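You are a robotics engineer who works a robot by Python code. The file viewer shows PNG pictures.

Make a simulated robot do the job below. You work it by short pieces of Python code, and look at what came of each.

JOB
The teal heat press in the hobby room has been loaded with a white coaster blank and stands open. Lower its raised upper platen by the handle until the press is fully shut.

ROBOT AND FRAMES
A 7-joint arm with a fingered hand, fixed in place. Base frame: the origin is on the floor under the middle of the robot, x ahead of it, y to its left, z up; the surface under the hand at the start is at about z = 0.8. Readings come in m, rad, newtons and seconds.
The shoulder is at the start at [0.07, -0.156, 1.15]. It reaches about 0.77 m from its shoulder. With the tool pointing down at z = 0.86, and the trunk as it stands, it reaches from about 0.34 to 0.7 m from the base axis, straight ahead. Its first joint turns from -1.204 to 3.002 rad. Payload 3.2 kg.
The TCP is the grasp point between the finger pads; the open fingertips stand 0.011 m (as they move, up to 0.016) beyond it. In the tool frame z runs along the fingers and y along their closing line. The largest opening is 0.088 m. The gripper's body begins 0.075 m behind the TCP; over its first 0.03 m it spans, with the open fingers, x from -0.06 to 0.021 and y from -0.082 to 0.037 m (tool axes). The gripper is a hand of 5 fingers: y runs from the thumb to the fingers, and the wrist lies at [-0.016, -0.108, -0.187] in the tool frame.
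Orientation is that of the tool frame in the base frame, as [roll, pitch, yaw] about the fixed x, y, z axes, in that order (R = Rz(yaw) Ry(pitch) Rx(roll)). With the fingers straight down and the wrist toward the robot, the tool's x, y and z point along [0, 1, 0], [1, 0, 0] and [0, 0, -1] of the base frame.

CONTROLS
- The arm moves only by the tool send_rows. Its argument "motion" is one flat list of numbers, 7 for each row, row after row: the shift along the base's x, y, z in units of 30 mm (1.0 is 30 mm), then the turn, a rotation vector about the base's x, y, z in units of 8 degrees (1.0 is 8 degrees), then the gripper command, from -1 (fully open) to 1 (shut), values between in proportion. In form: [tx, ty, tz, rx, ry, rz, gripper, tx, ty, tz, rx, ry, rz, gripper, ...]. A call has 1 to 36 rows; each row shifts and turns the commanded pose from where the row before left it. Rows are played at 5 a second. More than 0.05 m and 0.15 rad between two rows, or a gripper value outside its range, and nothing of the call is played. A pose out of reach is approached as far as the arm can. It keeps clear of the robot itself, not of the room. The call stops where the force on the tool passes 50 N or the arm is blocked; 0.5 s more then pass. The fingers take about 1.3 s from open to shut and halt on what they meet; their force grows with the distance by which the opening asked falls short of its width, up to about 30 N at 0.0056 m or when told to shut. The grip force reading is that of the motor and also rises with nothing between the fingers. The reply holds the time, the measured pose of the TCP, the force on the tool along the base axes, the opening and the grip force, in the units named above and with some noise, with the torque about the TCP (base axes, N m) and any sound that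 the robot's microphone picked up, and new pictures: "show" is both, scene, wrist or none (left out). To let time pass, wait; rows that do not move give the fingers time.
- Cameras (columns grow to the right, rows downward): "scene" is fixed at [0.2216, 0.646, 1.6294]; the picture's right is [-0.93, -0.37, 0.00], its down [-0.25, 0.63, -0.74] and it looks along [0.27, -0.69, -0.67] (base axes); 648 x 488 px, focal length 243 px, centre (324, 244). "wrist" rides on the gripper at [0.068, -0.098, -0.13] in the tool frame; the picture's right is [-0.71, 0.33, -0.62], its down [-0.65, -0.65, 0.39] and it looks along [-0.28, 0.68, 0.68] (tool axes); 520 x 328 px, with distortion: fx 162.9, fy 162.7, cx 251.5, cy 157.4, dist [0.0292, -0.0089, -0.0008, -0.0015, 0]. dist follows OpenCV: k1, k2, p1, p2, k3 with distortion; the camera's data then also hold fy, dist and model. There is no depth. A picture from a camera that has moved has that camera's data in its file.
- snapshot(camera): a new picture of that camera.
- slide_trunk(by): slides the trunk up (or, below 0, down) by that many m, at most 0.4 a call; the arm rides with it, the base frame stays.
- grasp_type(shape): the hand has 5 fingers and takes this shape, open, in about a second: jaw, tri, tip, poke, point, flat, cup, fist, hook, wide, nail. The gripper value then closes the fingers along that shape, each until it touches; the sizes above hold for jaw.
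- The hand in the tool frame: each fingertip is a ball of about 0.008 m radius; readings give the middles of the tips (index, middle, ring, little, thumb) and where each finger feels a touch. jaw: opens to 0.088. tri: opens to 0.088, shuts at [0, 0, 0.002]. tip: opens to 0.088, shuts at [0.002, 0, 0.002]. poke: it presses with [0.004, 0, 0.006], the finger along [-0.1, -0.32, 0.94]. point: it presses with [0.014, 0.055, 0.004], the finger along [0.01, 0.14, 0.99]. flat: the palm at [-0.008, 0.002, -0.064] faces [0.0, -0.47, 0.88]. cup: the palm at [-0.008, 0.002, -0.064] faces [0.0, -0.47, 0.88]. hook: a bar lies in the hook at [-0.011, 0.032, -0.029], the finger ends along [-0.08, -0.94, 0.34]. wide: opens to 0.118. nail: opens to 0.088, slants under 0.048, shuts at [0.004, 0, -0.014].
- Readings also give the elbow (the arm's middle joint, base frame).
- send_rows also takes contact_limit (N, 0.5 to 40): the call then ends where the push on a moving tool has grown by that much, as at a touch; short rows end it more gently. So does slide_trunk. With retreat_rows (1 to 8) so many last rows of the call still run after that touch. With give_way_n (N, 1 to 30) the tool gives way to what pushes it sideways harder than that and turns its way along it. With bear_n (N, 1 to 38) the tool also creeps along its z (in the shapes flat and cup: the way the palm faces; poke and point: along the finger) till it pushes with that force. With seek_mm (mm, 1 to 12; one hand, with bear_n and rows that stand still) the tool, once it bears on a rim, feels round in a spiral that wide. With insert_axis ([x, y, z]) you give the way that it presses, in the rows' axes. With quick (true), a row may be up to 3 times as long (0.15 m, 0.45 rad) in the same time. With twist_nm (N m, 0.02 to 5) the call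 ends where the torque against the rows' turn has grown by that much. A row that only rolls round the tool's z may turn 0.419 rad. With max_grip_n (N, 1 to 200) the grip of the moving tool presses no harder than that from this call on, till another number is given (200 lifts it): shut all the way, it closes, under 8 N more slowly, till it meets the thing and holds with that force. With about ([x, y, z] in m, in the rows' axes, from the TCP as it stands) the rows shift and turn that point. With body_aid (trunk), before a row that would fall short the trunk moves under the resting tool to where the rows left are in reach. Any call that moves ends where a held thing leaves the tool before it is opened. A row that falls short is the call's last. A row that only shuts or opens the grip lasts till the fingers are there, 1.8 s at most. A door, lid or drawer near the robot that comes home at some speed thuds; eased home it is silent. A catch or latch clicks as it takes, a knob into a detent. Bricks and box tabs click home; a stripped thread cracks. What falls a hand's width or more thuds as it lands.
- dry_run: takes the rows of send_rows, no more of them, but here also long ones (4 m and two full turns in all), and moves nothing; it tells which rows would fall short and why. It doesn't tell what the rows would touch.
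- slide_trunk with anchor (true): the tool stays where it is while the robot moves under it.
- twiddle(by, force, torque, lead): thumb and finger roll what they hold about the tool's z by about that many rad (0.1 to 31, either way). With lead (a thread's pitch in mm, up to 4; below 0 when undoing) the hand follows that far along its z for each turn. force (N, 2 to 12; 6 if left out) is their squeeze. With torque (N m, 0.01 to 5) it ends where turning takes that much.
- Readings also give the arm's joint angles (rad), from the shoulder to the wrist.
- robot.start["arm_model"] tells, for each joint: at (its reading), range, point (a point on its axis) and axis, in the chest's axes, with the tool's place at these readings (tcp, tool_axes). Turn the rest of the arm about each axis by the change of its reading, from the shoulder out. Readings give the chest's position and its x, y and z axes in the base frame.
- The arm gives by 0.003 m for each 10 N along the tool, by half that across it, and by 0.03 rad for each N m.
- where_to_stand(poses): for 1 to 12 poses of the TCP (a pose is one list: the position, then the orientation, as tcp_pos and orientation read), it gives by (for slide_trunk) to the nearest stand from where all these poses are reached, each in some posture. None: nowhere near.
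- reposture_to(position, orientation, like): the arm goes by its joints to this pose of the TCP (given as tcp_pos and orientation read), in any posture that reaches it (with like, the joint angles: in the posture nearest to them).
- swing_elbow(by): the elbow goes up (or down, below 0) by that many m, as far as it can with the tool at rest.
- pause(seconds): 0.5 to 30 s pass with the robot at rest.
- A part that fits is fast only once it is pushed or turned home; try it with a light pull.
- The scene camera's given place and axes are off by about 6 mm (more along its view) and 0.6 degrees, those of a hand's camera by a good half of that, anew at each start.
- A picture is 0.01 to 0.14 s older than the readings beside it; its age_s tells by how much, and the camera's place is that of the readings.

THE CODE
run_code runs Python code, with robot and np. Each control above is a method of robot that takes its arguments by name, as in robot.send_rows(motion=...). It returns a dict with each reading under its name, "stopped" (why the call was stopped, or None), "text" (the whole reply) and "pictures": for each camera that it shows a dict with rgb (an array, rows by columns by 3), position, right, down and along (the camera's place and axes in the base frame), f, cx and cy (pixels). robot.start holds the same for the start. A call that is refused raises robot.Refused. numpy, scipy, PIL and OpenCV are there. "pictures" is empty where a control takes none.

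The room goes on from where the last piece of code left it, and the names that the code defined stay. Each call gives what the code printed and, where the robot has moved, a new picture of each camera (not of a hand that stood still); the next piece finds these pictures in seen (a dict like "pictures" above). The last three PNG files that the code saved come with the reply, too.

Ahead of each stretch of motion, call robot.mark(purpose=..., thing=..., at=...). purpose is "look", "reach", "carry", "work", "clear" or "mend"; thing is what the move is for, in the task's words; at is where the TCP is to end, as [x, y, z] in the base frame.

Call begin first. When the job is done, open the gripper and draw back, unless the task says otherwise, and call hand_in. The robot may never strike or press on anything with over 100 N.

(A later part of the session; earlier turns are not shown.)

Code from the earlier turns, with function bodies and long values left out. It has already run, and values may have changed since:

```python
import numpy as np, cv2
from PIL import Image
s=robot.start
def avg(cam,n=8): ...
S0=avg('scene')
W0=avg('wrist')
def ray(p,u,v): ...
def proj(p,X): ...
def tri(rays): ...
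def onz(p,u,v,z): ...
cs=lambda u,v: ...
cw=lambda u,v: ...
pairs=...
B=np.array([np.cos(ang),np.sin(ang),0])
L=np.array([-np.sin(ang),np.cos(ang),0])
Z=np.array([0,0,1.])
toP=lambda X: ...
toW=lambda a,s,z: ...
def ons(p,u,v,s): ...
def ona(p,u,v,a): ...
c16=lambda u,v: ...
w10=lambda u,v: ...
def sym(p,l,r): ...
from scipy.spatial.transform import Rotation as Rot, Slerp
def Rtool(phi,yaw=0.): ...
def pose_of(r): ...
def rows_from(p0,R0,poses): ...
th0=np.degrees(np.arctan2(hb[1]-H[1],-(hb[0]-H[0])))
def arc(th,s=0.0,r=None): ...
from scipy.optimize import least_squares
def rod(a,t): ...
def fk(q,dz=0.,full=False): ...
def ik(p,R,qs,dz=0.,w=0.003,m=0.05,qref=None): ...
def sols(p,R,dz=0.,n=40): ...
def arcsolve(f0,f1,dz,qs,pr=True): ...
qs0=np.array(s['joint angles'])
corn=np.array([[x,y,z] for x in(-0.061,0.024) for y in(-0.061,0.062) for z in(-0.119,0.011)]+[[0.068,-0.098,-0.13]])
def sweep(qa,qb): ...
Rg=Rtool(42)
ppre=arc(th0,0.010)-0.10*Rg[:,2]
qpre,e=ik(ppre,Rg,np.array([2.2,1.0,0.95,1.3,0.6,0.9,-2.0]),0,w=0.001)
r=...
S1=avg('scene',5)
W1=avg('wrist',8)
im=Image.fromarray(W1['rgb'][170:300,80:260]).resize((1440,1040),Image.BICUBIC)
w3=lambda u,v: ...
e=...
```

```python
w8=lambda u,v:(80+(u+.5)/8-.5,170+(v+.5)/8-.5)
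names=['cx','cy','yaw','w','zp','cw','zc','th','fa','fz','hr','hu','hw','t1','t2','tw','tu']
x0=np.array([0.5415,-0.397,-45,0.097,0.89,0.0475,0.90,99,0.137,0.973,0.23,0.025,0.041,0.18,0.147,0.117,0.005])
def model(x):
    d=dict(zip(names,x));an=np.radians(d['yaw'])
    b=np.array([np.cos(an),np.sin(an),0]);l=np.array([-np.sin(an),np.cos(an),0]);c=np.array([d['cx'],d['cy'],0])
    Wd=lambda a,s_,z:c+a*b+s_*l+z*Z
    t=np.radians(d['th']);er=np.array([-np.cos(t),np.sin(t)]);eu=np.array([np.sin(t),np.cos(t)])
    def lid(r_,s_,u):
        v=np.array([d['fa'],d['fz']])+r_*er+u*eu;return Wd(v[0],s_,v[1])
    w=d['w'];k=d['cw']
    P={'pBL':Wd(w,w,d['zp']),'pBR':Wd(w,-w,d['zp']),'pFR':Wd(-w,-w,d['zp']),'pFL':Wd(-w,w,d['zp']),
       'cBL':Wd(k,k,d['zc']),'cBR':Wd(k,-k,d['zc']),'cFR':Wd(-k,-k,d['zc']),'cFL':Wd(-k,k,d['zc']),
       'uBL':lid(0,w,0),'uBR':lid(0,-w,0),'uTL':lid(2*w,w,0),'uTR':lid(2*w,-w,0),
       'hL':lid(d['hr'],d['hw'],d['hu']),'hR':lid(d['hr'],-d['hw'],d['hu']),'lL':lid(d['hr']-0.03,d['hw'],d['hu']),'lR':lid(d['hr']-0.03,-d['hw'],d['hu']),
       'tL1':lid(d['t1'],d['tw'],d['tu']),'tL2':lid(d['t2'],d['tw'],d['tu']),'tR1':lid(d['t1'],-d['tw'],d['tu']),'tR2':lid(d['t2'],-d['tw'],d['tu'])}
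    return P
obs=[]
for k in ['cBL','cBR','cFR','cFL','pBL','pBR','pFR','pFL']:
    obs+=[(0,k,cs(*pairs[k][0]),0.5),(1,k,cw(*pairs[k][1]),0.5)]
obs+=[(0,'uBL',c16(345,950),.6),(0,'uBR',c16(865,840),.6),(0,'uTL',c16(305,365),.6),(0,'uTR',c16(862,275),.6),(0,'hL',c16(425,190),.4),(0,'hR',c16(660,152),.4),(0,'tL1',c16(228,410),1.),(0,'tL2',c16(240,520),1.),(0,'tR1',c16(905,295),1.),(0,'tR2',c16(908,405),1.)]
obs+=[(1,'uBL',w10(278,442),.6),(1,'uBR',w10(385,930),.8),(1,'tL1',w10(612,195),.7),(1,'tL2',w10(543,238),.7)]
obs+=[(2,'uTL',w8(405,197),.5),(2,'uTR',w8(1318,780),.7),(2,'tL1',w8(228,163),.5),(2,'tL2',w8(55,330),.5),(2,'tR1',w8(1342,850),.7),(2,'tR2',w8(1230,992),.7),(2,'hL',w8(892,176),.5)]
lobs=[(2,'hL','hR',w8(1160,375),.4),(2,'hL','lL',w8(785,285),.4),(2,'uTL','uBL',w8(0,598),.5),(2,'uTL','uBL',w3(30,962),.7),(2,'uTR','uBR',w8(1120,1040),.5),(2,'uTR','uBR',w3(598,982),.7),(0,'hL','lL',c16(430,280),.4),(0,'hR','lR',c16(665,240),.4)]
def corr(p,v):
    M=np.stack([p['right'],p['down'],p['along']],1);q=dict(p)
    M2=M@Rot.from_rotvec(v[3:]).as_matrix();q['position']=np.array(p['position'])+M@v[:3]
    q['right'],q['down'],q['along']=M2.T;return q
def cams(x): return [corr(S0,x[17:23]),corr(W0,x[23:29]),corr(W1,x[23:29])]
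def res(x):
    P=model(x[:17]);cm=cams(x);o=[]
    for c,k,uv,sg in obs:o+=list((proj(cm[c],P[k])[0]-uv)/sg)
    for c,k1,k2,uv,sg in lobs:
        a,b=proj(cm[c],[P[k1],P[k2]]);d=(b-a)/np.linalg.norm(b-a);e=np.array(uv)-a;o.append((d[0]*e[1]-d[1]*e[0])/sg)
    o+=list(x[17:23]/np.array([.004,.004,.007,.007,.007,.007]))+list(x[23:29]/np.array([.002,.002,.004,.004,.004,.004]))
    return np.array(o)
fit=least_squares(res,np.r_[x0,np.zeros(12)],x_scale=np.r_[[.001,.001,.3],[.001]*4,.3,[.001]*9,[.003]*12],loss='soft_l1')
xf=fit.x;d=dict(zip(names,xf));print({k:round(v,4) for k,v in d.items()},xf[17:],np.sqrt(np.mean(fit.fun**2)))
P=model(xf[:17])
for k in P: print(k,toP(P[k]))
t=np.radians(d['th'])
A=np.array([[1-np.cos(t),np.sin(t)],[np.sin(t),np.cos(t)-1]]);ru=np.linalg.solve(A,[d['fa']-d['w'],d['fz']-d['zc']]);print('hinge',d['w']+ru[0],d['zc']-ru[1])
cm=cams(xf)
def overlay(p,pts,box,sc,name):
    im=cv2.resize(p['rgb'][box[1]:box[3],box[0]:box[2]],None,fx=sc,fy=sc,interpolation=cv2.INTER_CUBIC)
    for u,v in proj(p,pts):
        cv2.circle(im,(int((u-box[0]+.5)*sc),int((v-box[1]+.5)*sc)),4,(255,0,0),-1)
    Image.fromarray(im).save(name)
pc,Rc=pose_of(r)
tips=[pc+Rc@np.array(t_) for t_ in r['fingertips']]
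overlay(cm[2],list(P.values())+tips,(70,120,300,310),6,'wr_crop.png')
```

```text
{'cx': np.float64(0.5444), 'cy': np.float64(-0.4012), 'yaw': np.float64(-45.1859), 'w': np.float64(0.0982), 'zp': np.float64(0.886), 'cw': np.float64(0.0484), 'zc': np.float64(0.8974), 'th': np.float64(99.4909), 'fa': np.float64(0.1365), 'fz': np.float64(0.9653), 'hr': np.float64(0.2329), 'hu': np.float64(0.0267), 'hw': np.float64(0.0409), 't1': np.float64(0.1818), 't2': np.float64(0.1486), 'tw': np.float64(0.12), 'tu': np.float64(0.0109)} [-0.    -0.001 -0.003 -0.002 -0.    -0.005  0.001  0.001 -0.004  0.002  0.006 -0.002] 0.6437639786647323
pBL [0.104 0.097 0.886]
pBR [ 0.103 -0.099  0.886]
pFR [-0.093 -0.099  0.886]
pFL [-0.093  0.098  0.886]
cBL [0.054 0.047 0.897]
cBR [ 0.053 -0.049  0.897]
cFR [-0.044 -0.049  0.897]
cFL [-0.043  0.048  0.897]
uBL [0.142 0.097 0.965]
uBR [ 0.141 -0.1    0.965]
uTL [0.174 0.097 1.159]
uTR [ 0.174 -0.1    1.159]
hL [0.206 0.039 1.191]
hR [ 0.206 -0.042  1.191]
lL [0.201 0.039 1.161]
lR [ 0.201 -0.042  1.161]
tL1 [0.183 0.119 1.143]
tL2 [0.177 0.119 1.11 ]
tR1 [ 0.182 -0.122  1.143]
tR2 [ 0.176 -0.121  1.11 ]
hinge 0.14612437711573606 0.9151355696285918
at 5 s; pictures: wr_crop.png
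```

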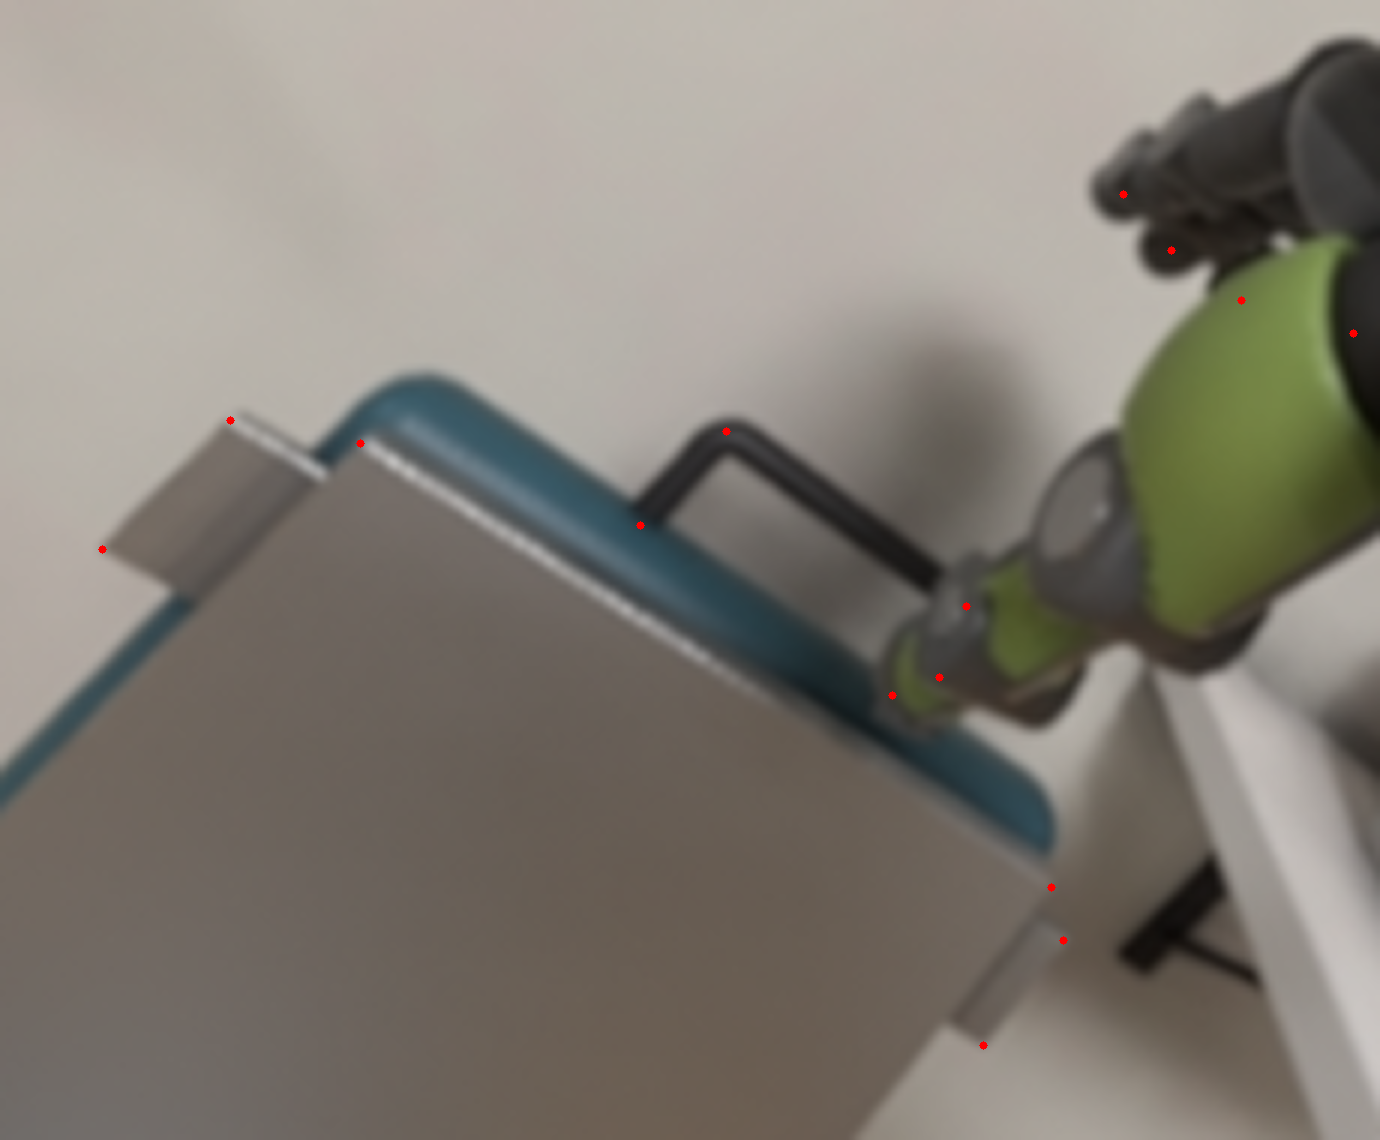

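```python
H=np.array([0.150,0.917]); hb=np.array([0.203,1.192])
rad=np.linalg.norm(hb-H); th0=np.degrees(np.arctan2(hb[1]-H[1],-(hb[0]-H[0])));print(rad,th0,arc(th0))
pc,Rc=pose_of(r)
for f0,f1 in [(36,55),(38,60),(40,55),(40,60),(40,65),(40,70),(42,75)]:
    Rg=Rtool(f0)
    ps=[(arc(th0,0.008)-0.035*Rg[:,2],Rg,0.4)]
    for t in np.linspace(0,1,21):
        Rr=Rtool(f0+(f1-f0)*t)
        ps.append((arc(th0+(0-th0)*t,0.008)+0.005*Rr[:,2],Rr,0.8))
    rr=robot.dry_run(motion=rows_from(pc,Rc,ps));print(f0,f1,rr['text'])
```

```text
0.2800607077045974 100.90870808354082 [ 0.685 -0.541  1.192]
36 55 every row is in reach
fingertips at the last pose, as now bent (base frame): [[0.485, -0.316, 0.955], [0.474, -0.333, 0.955], [0.459, -0.343, 0.956], [0.434, -0.342, 0.964], [0.438, -0.283, 0.87]]
38 60 every row is in reach
fingertips at the last pose, as now bent (base frame): [[0.482, -0.314, 0.959], [0.472, -0.33, 0.958], [0.456, -0.34, 0.959], [0.431, -0.339, 0.965], [0.441, -0.286, 0.869]]
40 55 every row is in reach
fingertips at the last pose, as now bent (base frame): [[0.485, -0.316, 0.956], [0.474, -0.333, 0.955], [0.459, -0.343, 0.956], [0.434, -0.343, 0.964], [0.438, -0.283, 0.871]]
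40 60 every row is in reach
fingertips at the last pose, as now bent (base frame): [[0.482, -0.314, 0.958], [0.472, -0.33, 0.958], [0.456, -0.34, 0.959], [0.431, -0.34, 0.965], [0.441, -0.286, 0.868]]
40 65 every row is in reach
fingertips at the last pose, as now bent (base frame): [[0.48, -0.311, 0.961], [0.469, -0.328, 0.961], [0.454, -0.338, 0.962], [0.428, -0.337, 0.966], [0.444, -0.289, 0.867]]
40 70 every row is in reach
fingertips at the last pose, as now bent (base frame): [[0.477, -0.309, 0.963], [0.467, -0.325, 0.963], [0.451, -0.335, 0.964], [0.426, -0.334, 0.967], [0.448, -0.292, 0.866]]
42 75 every row is in reach
fingertips at the last pose, as now bent (base frame): [[0.474, -0.305, 0.965], [0.464, -0.322, 0.965], [0.448, -0.332, 0.966], [0.422, -0.33, 0.967], [0.451, -0.295, 0.865]]
at 5 s; pictures: scene, wrist
```

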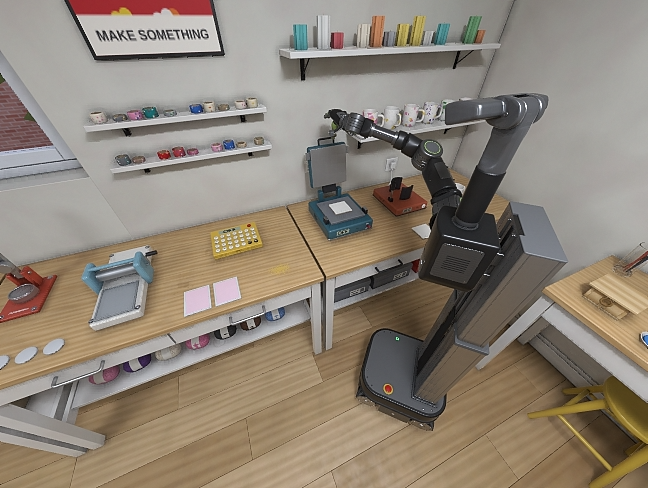

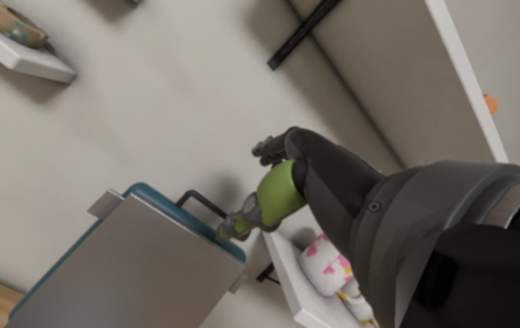

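```python
F0=39.; SS=0.008
def interp(p0,R0,p1,R1,g0,g1,n,ease=True):
    sl=Slerp([0,1],Rot.from_matrix([R0,R1]));out=[]
    for i in range(1,n+1):
        t=i/n; u=(0.5-0.5*np.cos(np.pi*t)) if ease else t
        out.append((p0+(p1-p0)*u,sl(u).as_matrix(),g0+(g1-g0)*min(1,t*1.25)))
    return out
Rg=Rtool(F0)
p1=arc(th0,SS)-0.028*Rg[:,2]+0.001*Rg[:,1]
robot.mark(purpose="reach",thing="handle of the heat press's upper platen",at=[float(x) for x in arc(th0,SS)])
r=robot.send_rows(motion=rows_from(pc,Rc,interp(pc,Rc,p1,Rg,-1,0.38,8)))
print(r['text']);pcmd,Rcmd=p1,Rg
S2=avg('scene',6);W2=avg('wrist',8)
pc,Rc=pose_of(r);print(toP(pc),toP(p1))
tips=[pc+Rc@np.array(t_) for t_ in r['fingertips']]
overlay(corr(W2,xf[23:29]),list(P.values())+tips,(110,110,320,280),6,'wr_crop.png')
overlay(corr(S2,xf[17:23]),[P['hL'],P['hR']]+tips,(295,100,375,165),16,'sc_crop.png')
```

```text
clock: 7.3
tcp_pos: [0.6789, -0.5235, 1.214]
orientation: [2.463, -0.001, 0.788]
wrist_force: [-0.5, 0.4, -0.2]
torque: [-0.01, -0.02, 0.02]
finger_gap: 0.0271
gripper_force: 0.0
shape: jaw
fingertips: [[0.0089, 0.0215, 0.0034], [-0.0101, 0.0215, 0.0039], [-0.0275, 0.0219, -0.0003], [-0.0438, 0.0201, -0.0118], [0.0002, -0.0224, 0.0031]]
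joint angles: [2.155, 0.833, 0.951, 0.785, 0.935, 0.754, -2.091]
elbow: [0.2339, -0.3212, 1.2383]
joints allow a turn about the tool's z of: [0.349, -0.349]
trunk travel left (down, up): [-0.775, 0.065]
chest position: [0.0025, -0.0024, 1.1474]
chest axes: [[1.0, 0.0, -0.0009], [0.0, 1.0, 0.0019], [0.0009, -0.0019, 1.0]]
[0.187 0.008 1.214] [0.186 0.008 1.214]
Traceback (most recent call last):
  File "code12", line 17, in <module>
    overlay(corr(W2,xf[23:29]),list(P.values())+tips,(110,110,320,280),6,'wr_crop.png')
    ~~~~~~~^^^^^^^^^^^^^^^^^^^^^^^^^^^^^^^^^^^^^^^^^^^^^^^^^^^^^^^^^^^^^^^^^^^^^^^^^^^^
  File "code10", line 48, in overlay
    cv2.circle(im,(int((u-box[0]+.5)*sc),int((v-box[1]+.5)*sc)),4,(255,0,0),-1)
    ~~~~~~~~~~^^^^^^^^^^^^^^^^^^^^^^^^^^^^^^^^^^^^^^^^^^^^^^^^^^^^^^^^^^^^^^^^^
cv2.error: OpenCV(4.12.0) :-1: error: (-5:Bad argument) in function 'circle'
> Overload resolution failed:
>  - Can't parse 'center'. Sequence item with index 0 has a wrong type
>  - Can't parse 'center'. Sequence item with index 0 has a wrong type
at 7 s; pictures: scene, wrist
```

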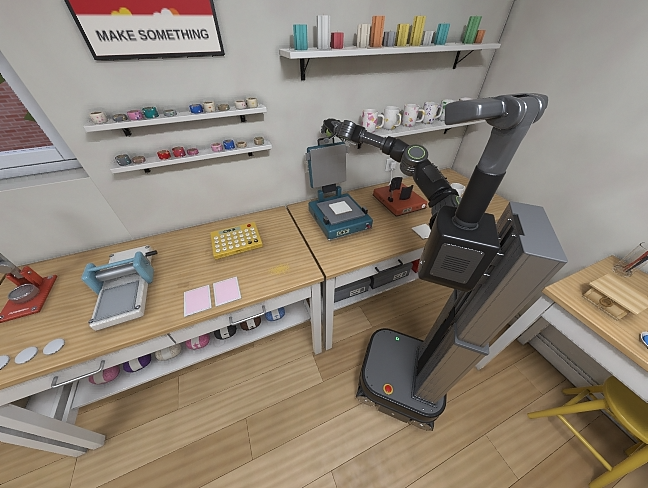

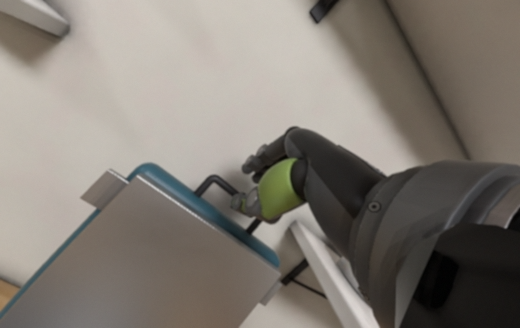

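```python
def overlay(p,pts,box,sc,name):
    im=cv2.resize(p['rgb'][box[1]:box[3],box[0]:box[2]],None,fx=sc,fy=sc,interpolation=cv2.INTER_CUBIC)
    for u,v in (proj(p,pts) if len(pts) else []):
        if abs(u)<2000 and abs(v)<2000: cv2.circle(im,(int((u-box[0]+.5)*sc),int((v-box[1]+.5)*sc)),3,(255,0,0),-1)
    Image.fromarray(im).save(name)
overlay(corr(W2,xf[23:29]),list(P.values())+tips,(70,130,310,320),6,'wr_crop.png')
overlay(corr(S2,xf[17:23]),[P['hL'],P['hR']]+tips,(295,100,375,165),16,'sc_crop.png')
```

```text
at 7 s; pictures: wr_crop.png, sc_crop.png
```

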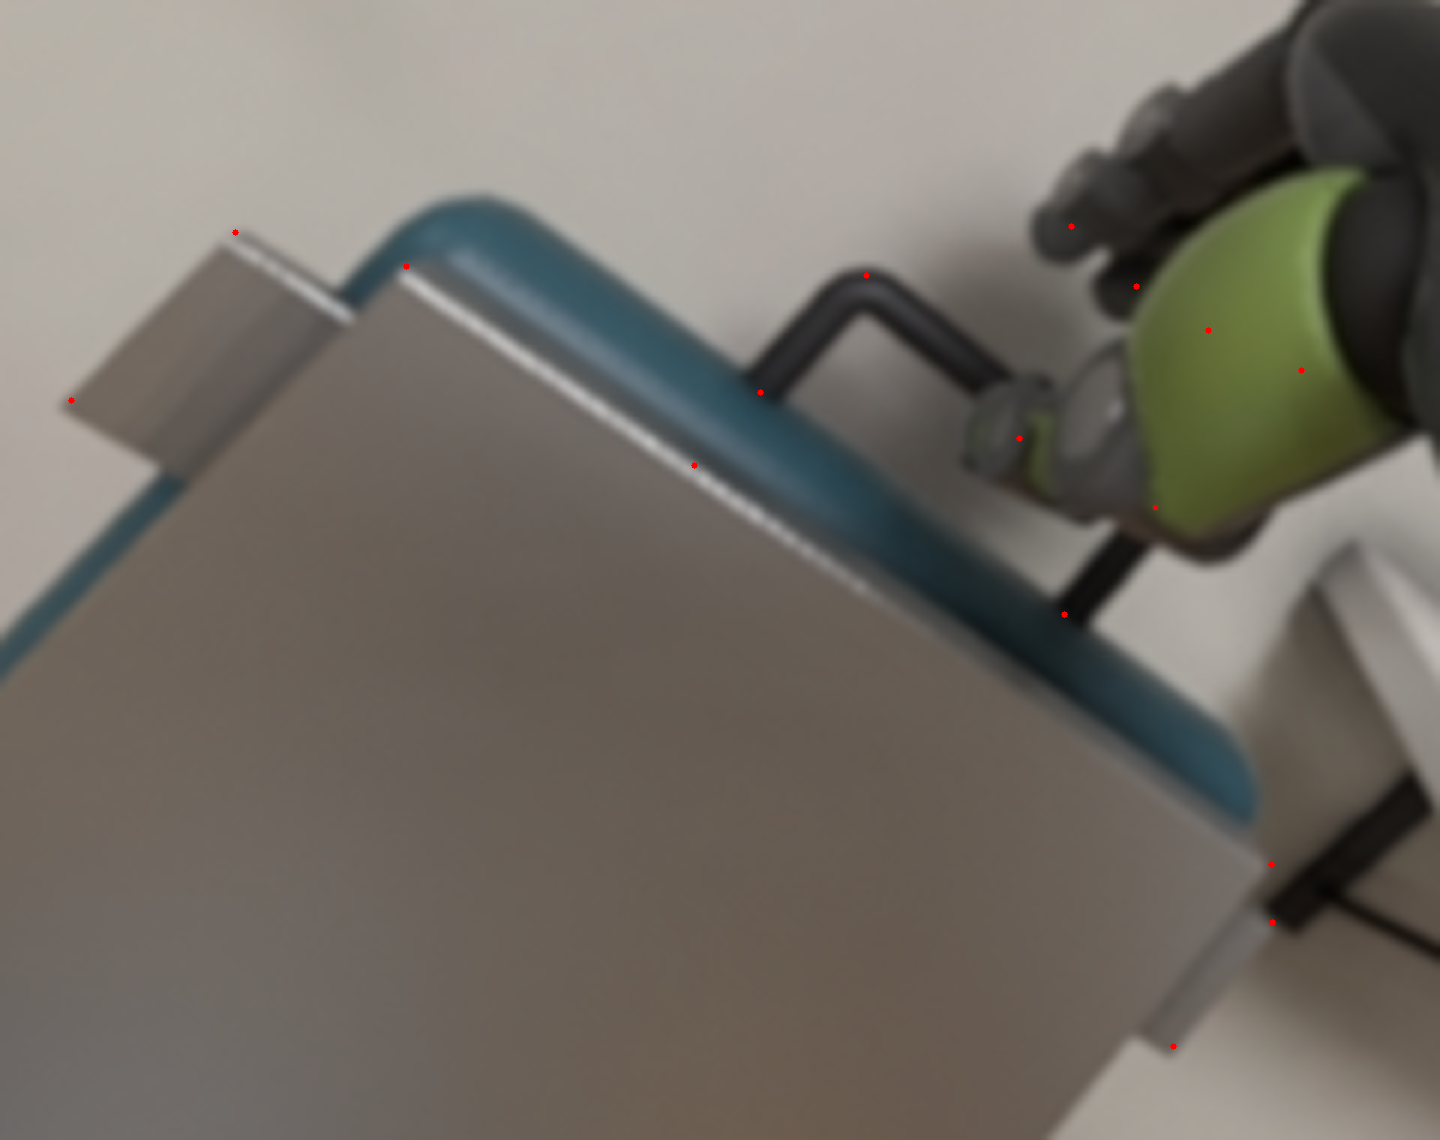

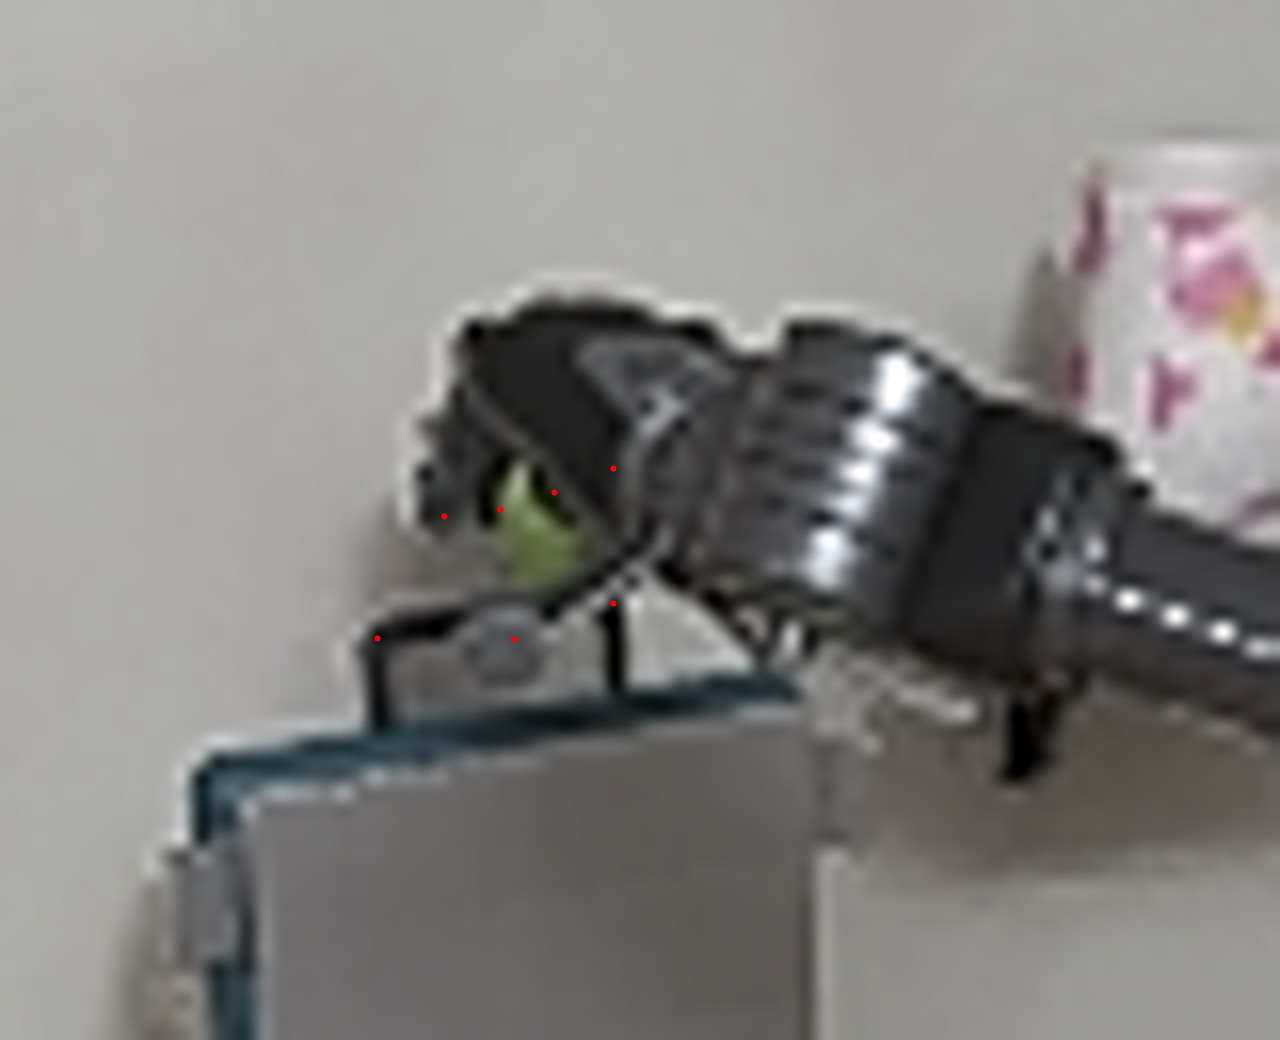

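```python
w6=lambda u,v:(70+(u+.5)/6-.5,130+(v+.5)/6-.5)
obs+=[(3,'uTL',w6(398,277),.5),(3,'uTR',w6(1272,868),.7),(3,'tL1',w6(224,243),.5),(3,'tL2',w6(58,405),.5),(3,'tR1',w6(1278,926),.7),(3,'tR2',w6(1175,1056),.7)]
lobs+=[(3,'hL','hR',w6(985,380),.4),(3,'hL','hR',w6(920,325),.4),(3,'hL','lL',w6(765,385),.4),(3,'hL','lL',w6(825,315),.4),(3,'hR','lR',w6(1078,612),.4),(3,'hR','lR',w6(1130,548),.4),(3,'uTL','uBL',w6(0,680),.5),(3,'uTR','uBR',w6(1048,1138),.5)]
def cams(x): return [corr(S0,x[17:23]),corr(W0,x[23:29]),corr(W1,x[23:29]),corr(W2,x[23:29])]
def res2(x):
    cm=cams(x)
    e=list((proj(cm[3],tips[0])[0]-w6(1063,232))/1.2)+list((proj(cm[3],tips[4])[0]-w6(1008,435))/1.5)+list((proj(cm[0],tips[0])[0]-(295+445/16-.5,100+510/16-.5))/0.7)
    return np.r_[res(x),e]
fit=least_squares(res2,xf,x_scale=np.r_[[.001,.001,.3],[.001]*4,.3,[.001]*9,[.003]*12],loss='soft_l1')
xf=fit.x;d=dict(zip(names,xf));print({k:round(float(v),4) for k,v in d.items()},xf[17:],np.sqrt(np.mean(fit.fun**2)))
P=model(xf[:17])
for k in ['hL','hR','uTL','uBL','cBL','pFL']: print(k,toP(P[k])*1000)
t=np.radians(d['th'])
A=np.array([[1-np.cos(t),np.sin(t)],[np.sin(t),np.cos(t)-1]]);ru=np.linalg.solve(A,[d['fa']-d['w'],d['fz']-d['zc']]);print('hinge',d['w']+ru[0]+toP(np.array([d['cx'],d['cy'],0]))[0],d['zc']-ru[1])
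print('bar in tool',Rc.T@((P['hL']+P['hR'])/2-pc)*1000)
cm=cams(xf)
for k,(a,b) in {'postL':((455,1015),(245,580)),'postR':((750,955),(310,840))}.items():
    print(k,toP(tri([ray(cm[0],*c16(*a)),ray(cm[1],*w10(*b))])[0]))
for k,(l,r_) in {'posts':((455,1010),(750,950)),'arm':((485,935),(700,895)),'armb':((505,1035),(705,995))}.items():
    e,A_,Bq=sym(cm[0],c16(*l),c16(*r_));print(k,round(e,4),A_.round(3),Bq.round(3))
```

```text
{'cx': 0.5412, 'cy': -0.3993, 'yaw': -44.8016, 'w': 0.0981, 'zp': 0.8877, 'cw': 0.0483, 'zc': 0.8993, 'th': 99.8459, 'fa': 0.1354, 'fz': 0.9675, 'hr': 0.2328, 'hu': 0.0248, 'hw': 0.0414, 't1': 0.1822, 't2': 0.1493, 'tw': 0.1194, 'tu': 0.0095} [ 0.    -0.001 -0.004 -0.002  0.002 -0.007  0.004 -0.    -0.006  0.    -0.002 -0.004] 0.9106407899588517
hL [ 200.843   40.266 1192.646]
hR [ 201.13   -42.612 1192.646]
uTL [ 169.993   96.789 1160.781]
uBL [136.454  96.673 967.531]
cBL [ 49.518  46.579 899.271]
pFL [-96.999  95.865 887.693]
hinge 0.14685346844344901 0.9177026755777936
bar in tool [-8.939 -2.221 25.629]
postL [0.138 0.054 0.932]
postR [ 0.137 -0.057  0.934]
posts 0.0012 [0.14  0.057 0.937] [ 0.139 -0.057  0.936]
arm 0.0017 [0.15  0.041 0.957] [ 0.149 -0.041  0.956]
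armb 0.0012 [0.138 0.039 0.924] [ 0.137 -0.039  0.923]
at 7 s; pictures: none, as the robot has not moved
```

```python
H=np.array([0.147,0.918]); hb=np.array([0.201,1.1926])
rad=np.linalg.norm(hb-H); th0=np.degrees(np.arctan2(hb[1]-H[1],-(hb[0]-H[0])));print(rad,th0)
DEEP=0.003
p2=arc(th0,SS)+DEEP*Rg[:,2]+0.0005*Rg[:,1]
robot.mark(purpose="reach",thing="handle of the heat press's upper platen",at=[float(x) for x in p2])
r=robot.send_rows(motion=rows_from(pcmd,Rcmd,interp(pcmd,Rcmd,p2,Rg,0.38,0.45,4,ease=False)),contact_limit=6)
print(r['text'])
if r['stopped'] is None:
    pcmd=p2
    r=robot.send_rows(motion=[0,0,0,0,0,0,1.0],max_grip_n=20)
    print(r['text'])
pc,Rc=pose_of(r);print(toP(pc),toP(p2))
W3=avg('wrist',6)
tips=[pc+Rc@np.array(t_) for t_ in r['fingertips']]
overlay(corr(W3,xf[23:29]),[P['hL'],P['hR'],P['uTL'],P['uTR']]+tips,(170,115,330,255),8,'wr_crop.png')
```

```text
0.27985917887394735 101.12523753859061
clock: 9.0
tcp_pos: [0.6919, -0.535, 1.1901]
orientation: [2.46, -0.003, 0.788]
wrist_force: [0.7, -1.0, -0.1]
torque: [0.02, 0.01, 0.01]
finger_gap: 0.0242
gripper_force: 0.0
shape: jaw
fingertips: [[0.0093, 0.0199, 0.0031], [-0.0109, 0.0196, 0.0051], [-0.0273, 0.0193, -0.0003], [-0.0439, 0.0225, -0.0119], [0.0004, -0.0208, 0.003]]
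joint angles: [2.047, 0.771, 0.96, 0.63, 0.986, 0.665, -2.11]
elbow: [0.2494, -0.313, 1.2227]
joints allow a turn about the tool's z of: [0.349, -0.349]
trunk travel left (down, up): [-0.775, 0.065]
chest position: [0.0027, -0.0024, 1.1474]
chest axes: [[1.0, 0.0, -0.0011], [0.0, 1.0, 0.0019], [0.0011, -0.0019, 1.0]]
clock: 11.0
tcp_pos: [0.6922, -0.5355, 1.1896]
orientation: [2.461, 0.001, 0.79]
wrist_force: [0.8, 0.2, -0.7]
mean force: [0.22, -0.09, 0.1]
torque: [-0.04, 0.0, 0.09]
finger_gap: 0.0045
gripper_force: 20.2
shape: jaw
fingertips: [[0.0093, 0.01, 0.0006], [-0.0101, 0.0101, 0.0037], [-0.0261, 0.0098, 0.0004], [-0.0445, 0.0208, -0.0111], [-0.0008, -0.0096, 0.0018]]
touch: [[0.0085, 0.005, 0.0015], [-0.0092, 0.0055, 0.001], [-0.0266, 0.005, 0.0002], -, [-0.0008, -0.0052, 0.0014]]
joint angles: [2.047, 0.773, 0.96, 0.634, 0.986, 0.663, -2.112]
elbow: [0.2496, -0.3146, 1.2231]
joints allow a turn about the tool's z of: [0.349, -0.349]
trunk travel left (down, up): [-0.775, 0.065]
chest position: [0.0015, -0.0033, 1.1485]
chest axes: [[1.0, 0.0, -0.0016], [0.0, 1.0, 0.0022], [0.0016, -0.0022, 1.0]]
[0.204 0.009 1.19 ] [0.203 0.008 1.191]
at 11 s; pictures: scene, wrist, wr_crop.png
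```

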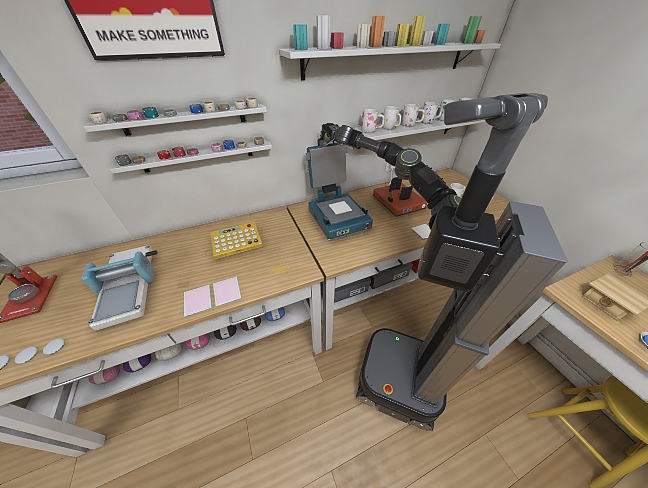

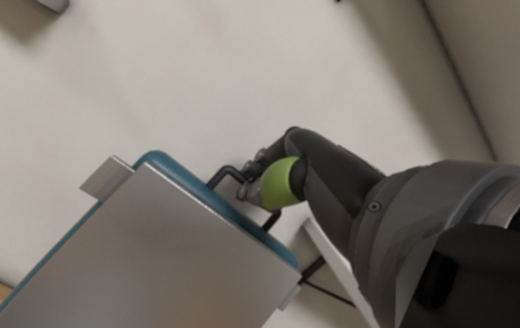

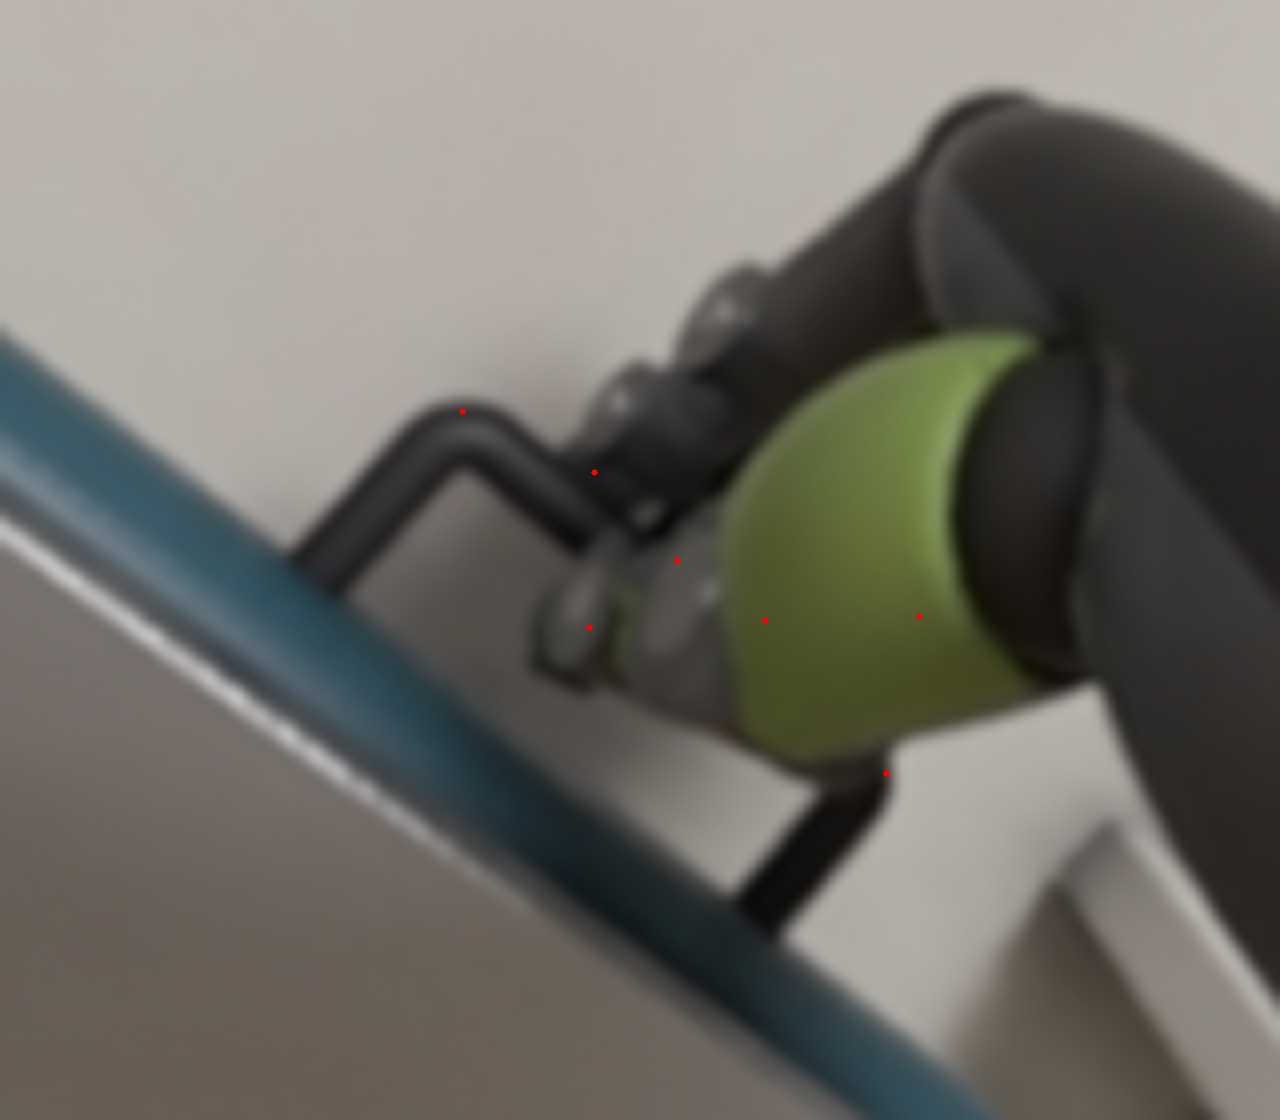

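```python
H=np.array([0.1485,0.9165]); hb=toP(pcmd+0.001*Rg[:,2])[[0,2]]
rad=np.linalg.norm(hb-H); th0=np.degrees(np.arctan2(hb[1]-H[1],-(hb[0]-H[0])));print(hb,rad,th0)
F1=70.; THC=1.5
def phi_of(th): return F0+(F1-F0)*(th0-th)/(th0-THC)
def apose(th,deep,g=1.0):
    R=Rtool(phi_of(th));return (arc(th,SS)+deep*R[:,2],R,g)
def report(r):
    pc,Rc=pose_of(r);q=toP(pc);v=q[[0,2]]-H;t=np.arctan2(v[1],-v[0])
    F=np.array(r.get('mean force',r['wrist_force']));Fa=np.array([F@B,F[2]])
    print('tcp',q*1000,'th %.1f r %.1f'%(np.degrees(t),1000*np.linalg.norm(v)),'F radial %.1f tang(open+) %.1f side %.1f'%(Fa@[-np.cos(t),np.sin(t)],Fa@[np.sin(t),np.cos(t)],F@L),'cmd',toP(pcmd)*1000)
def go_arc(tha,thb,da,db,n,hold=0,**kw):
    global pcmd,Rcmd
    ps=[]
    for i in range(1,n+1):
        t=i/n;u=0.5*t+0.5*(0.5-0.5*np.cos(np.pi*t))
        ps.append(apose(tha+(thb-tha)*u,da+(db-da)*u))
    ps+=[ps[-1]]*hold
    r=robot.send_rows(motion=rows_from(pcmd,Rcmd,ps),**kw)
    pcmd,Rcmd=ps[-1][:2]
    print(r['text']);report(r);return r
robot.mark(purpose="work",thing="upper platen of the heat press, by its handle",at=[float(x) for x in arc(THC,SS)])
r=go_arc(th0,80,-0.001,0.0015,10)
W4=avg('wrist',4)
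overlay(W4,[],(150,115,330,275),7,'wr_crop.png')
```

```text
[0.204 1.19 ] 0.27886559502297914 101.45995534116693
clock: 13.5
tcp_pos: [0.621, -0.4642, 1.1923]
orientation: [2.344, 0.0, 0.797]
wrist_force: [4.6, -2.8, 1.2]
torque: [-0.12, 0.0, 0.03]
finger_gap: 0.004
gripper_force: 19.8
shape: jaw
fingertips: [[0.0093, 0.01, 0.0006], [-0.0101, 0.0101, 0.0037], [-0.027, 0.0105, 0.0007], [-0.0444, 0.0224, -0.012], [-0.0008, -0.0096, 0.0018]]
touch: [[0.0099, 0.0062, 0.0007], [-0.0106, 0.0051, 0.0028], [-0.0269, 0.0055, 0.0004], -, [0.0001, -0.0041, 0.001]]
joint angles: [2.354, 1.201, 0.904, 1.546, 0.447, 1.059, -1.74]
elbow: [0.1589, -0.3776, 1.2142]
joints allow a turn about the tool's z of: [1.396, -0.698]
trunk travel left (down, up): [-0.775, 0.065]
chest position: [0.0014, -0.004, 1.1476]
chest axes: [[1.0, -0.0001, -0.0016], [0.0001, 1.0, 0.0026], [0.0016, -0.0026, 1.0]]
tcp [ 103.733    8.697 1192.3  ] th 80.8 r 279.4 F radial 0.3 tang(open+) 5.4 side 1.3 cmd [ 101.148    8.    1190.081]
at 14 s; pictures: scene, wrist, wr_crop.png
```

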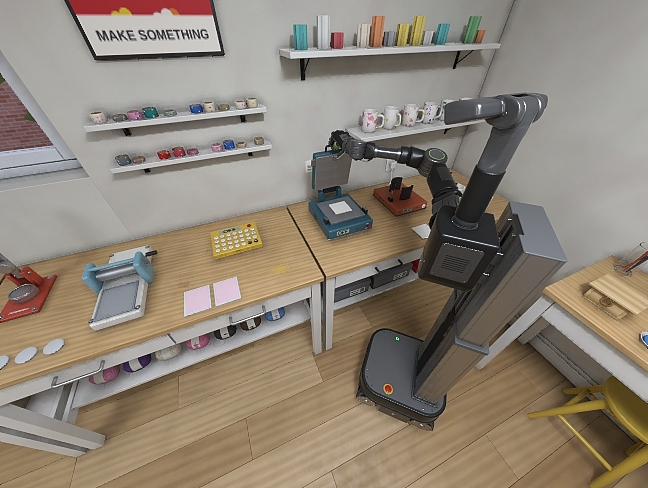

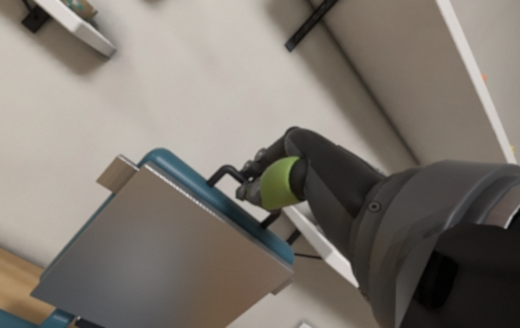

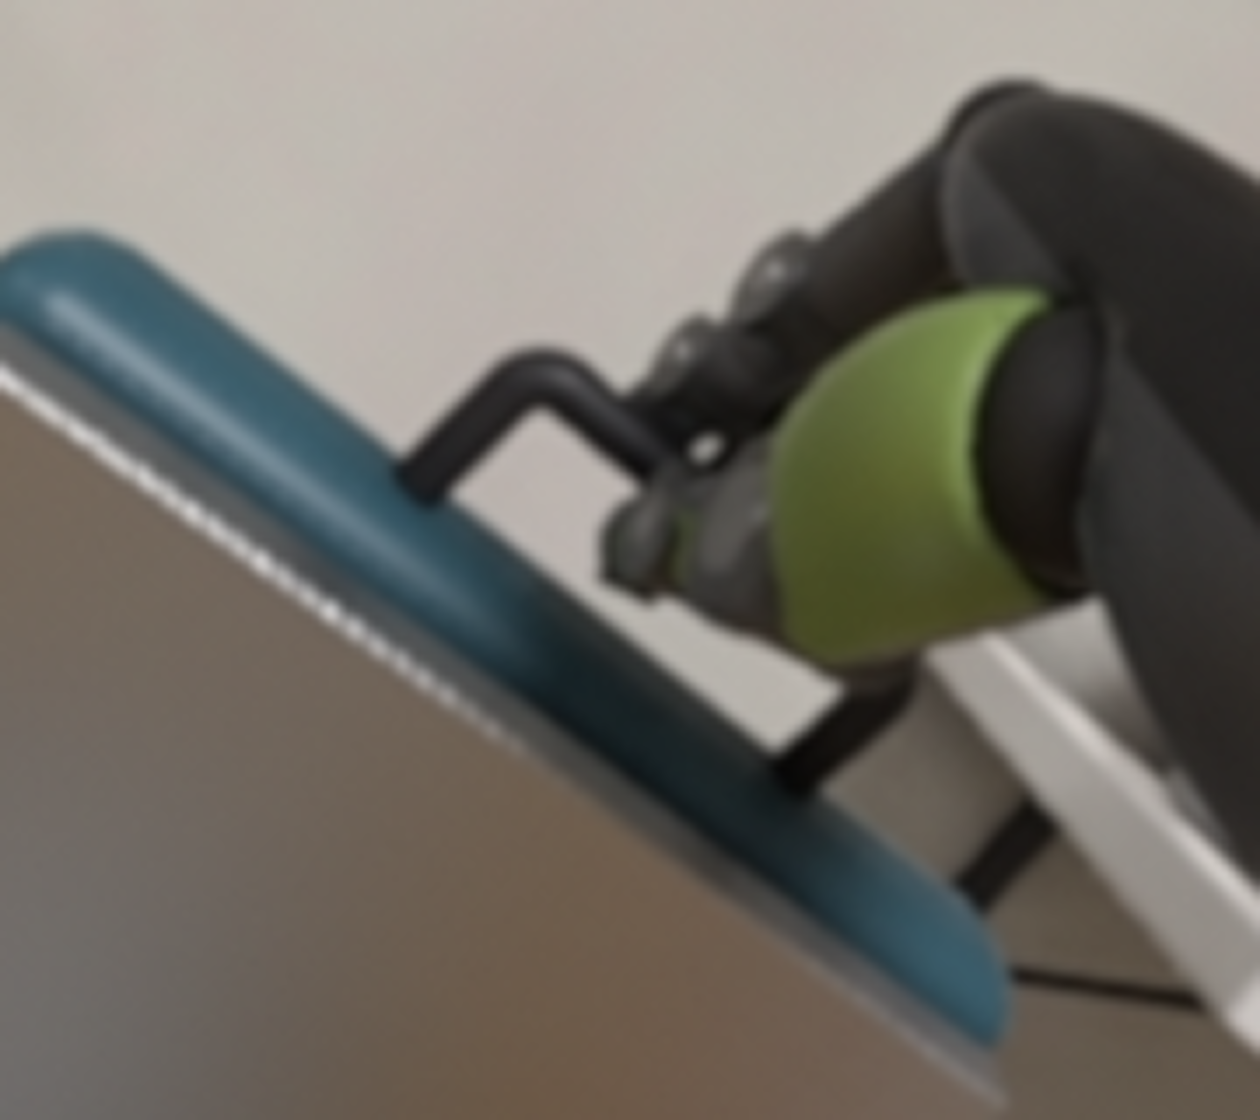

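```python
r=go_arc(80,48,0.0015,0.003,12)
W4=avg('wrist',4)
overlay(W4,[],(150,115,330,275),7,'wr_crop.png')
```

```text
clock: 16.3
tcp_pos: [0.5212, -0.3665, 1.121]
orientation: [2.176, 0.0, 0.795]
wrist_force: [2.7, -0.8, 0.0]
torque: [-0.15, -0.03, 0.07]
finger_gap: 0.0032
gripper_force: 19.5
shape: jaw
fingertips: [[0.0092, 0.009, 0.0011], [-0.0086, 0.0088, 0.0038], [-0.027, 0.0105, 0.0007], [-0.0444, 0.0224, -0.012], [-0.0008, -0.0096, 0.0018]]
touch: [[0.0089, 0.0045, -0.0003], [-0.0096, 0.0044, 0.0], [-0.0277, 0.0043, -0.0006], -, [-0.0005, -0.005, -0.0007]]
joint angles: [2.337, 1.506, 0.764, 2.243, -0.038, 1.496, -1.506]
elbow: [0.1098, -0.4006, 1.158]
joints allow a turn about the tool's z of: [5.061, -1.047]
trunk travel left (down, up): [-0.775, 0.065]
chest position: [0.0009, -0.0035, 1.1475]
chest axes: [[1.0, 0.0, -0.0011], [0.0, 1.0, 0.0021], [0.0011, -0.0021, 1.0]]
tcp [ -35.921    7.212 1121.   ] th 48.0 r 275.4 F radial -1.7 tang(open+) 1.8 side 1.3 cmd [ -35.623    8.    1122.042]
at 16 s; pictures: scene, wrist, wr_crop.png
```

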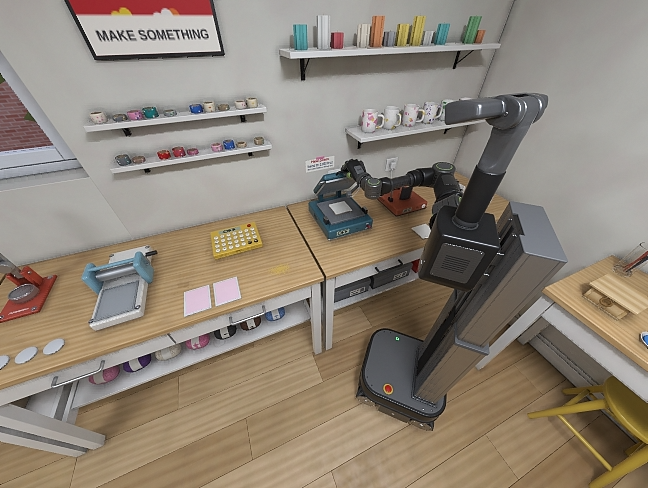

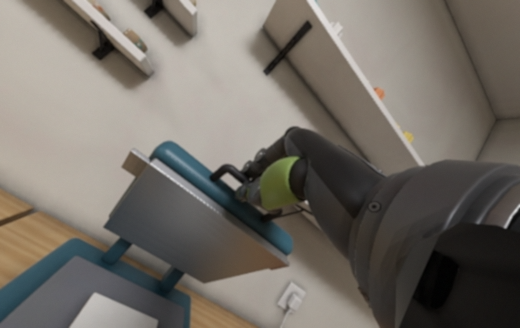

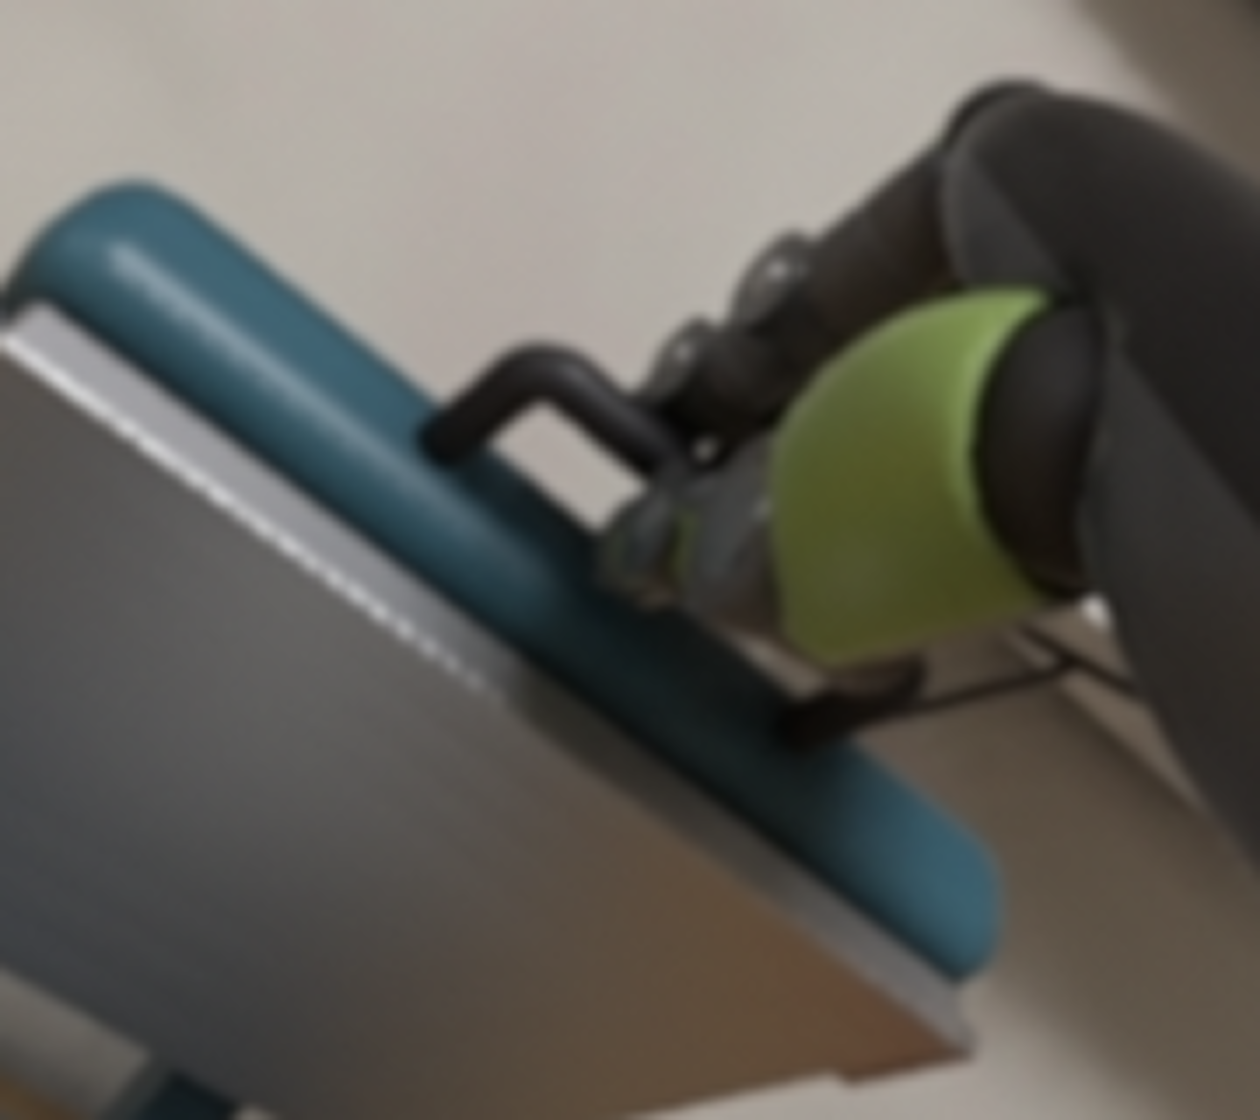

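```python
S3=avg('scene',16)
Image.fromarray(S3['rgb'][148:180,298:346]).resize((1200,800),Image.LANCZOS).save('sign.png')
Image.fromarray(S3['rgb'][140:250,290:430]).resize((1260,990),Image.LANCZOS).save('sc_crop.png')
pc,Rc=pose_of(r)
ps=[apose(th,0.003) for th in np.linspace(45,-2,17)]
print(robot.dry_run(motion=rows_from(pcmd,Rcmd,ps))['text'])
```

```text
every row is in reach
fingertips at the last pose, as now bent (base frame): [[0.467, -0.298, 0.914], [0.455, -0.312, 0.913], [0.441, -0.323, 0.915], [0.424, -0.33, 0.931], [0.456, -0.301, 0.896]]
at 16 s; pictures: scene, wrist, sign.png, sc_crop.png
```

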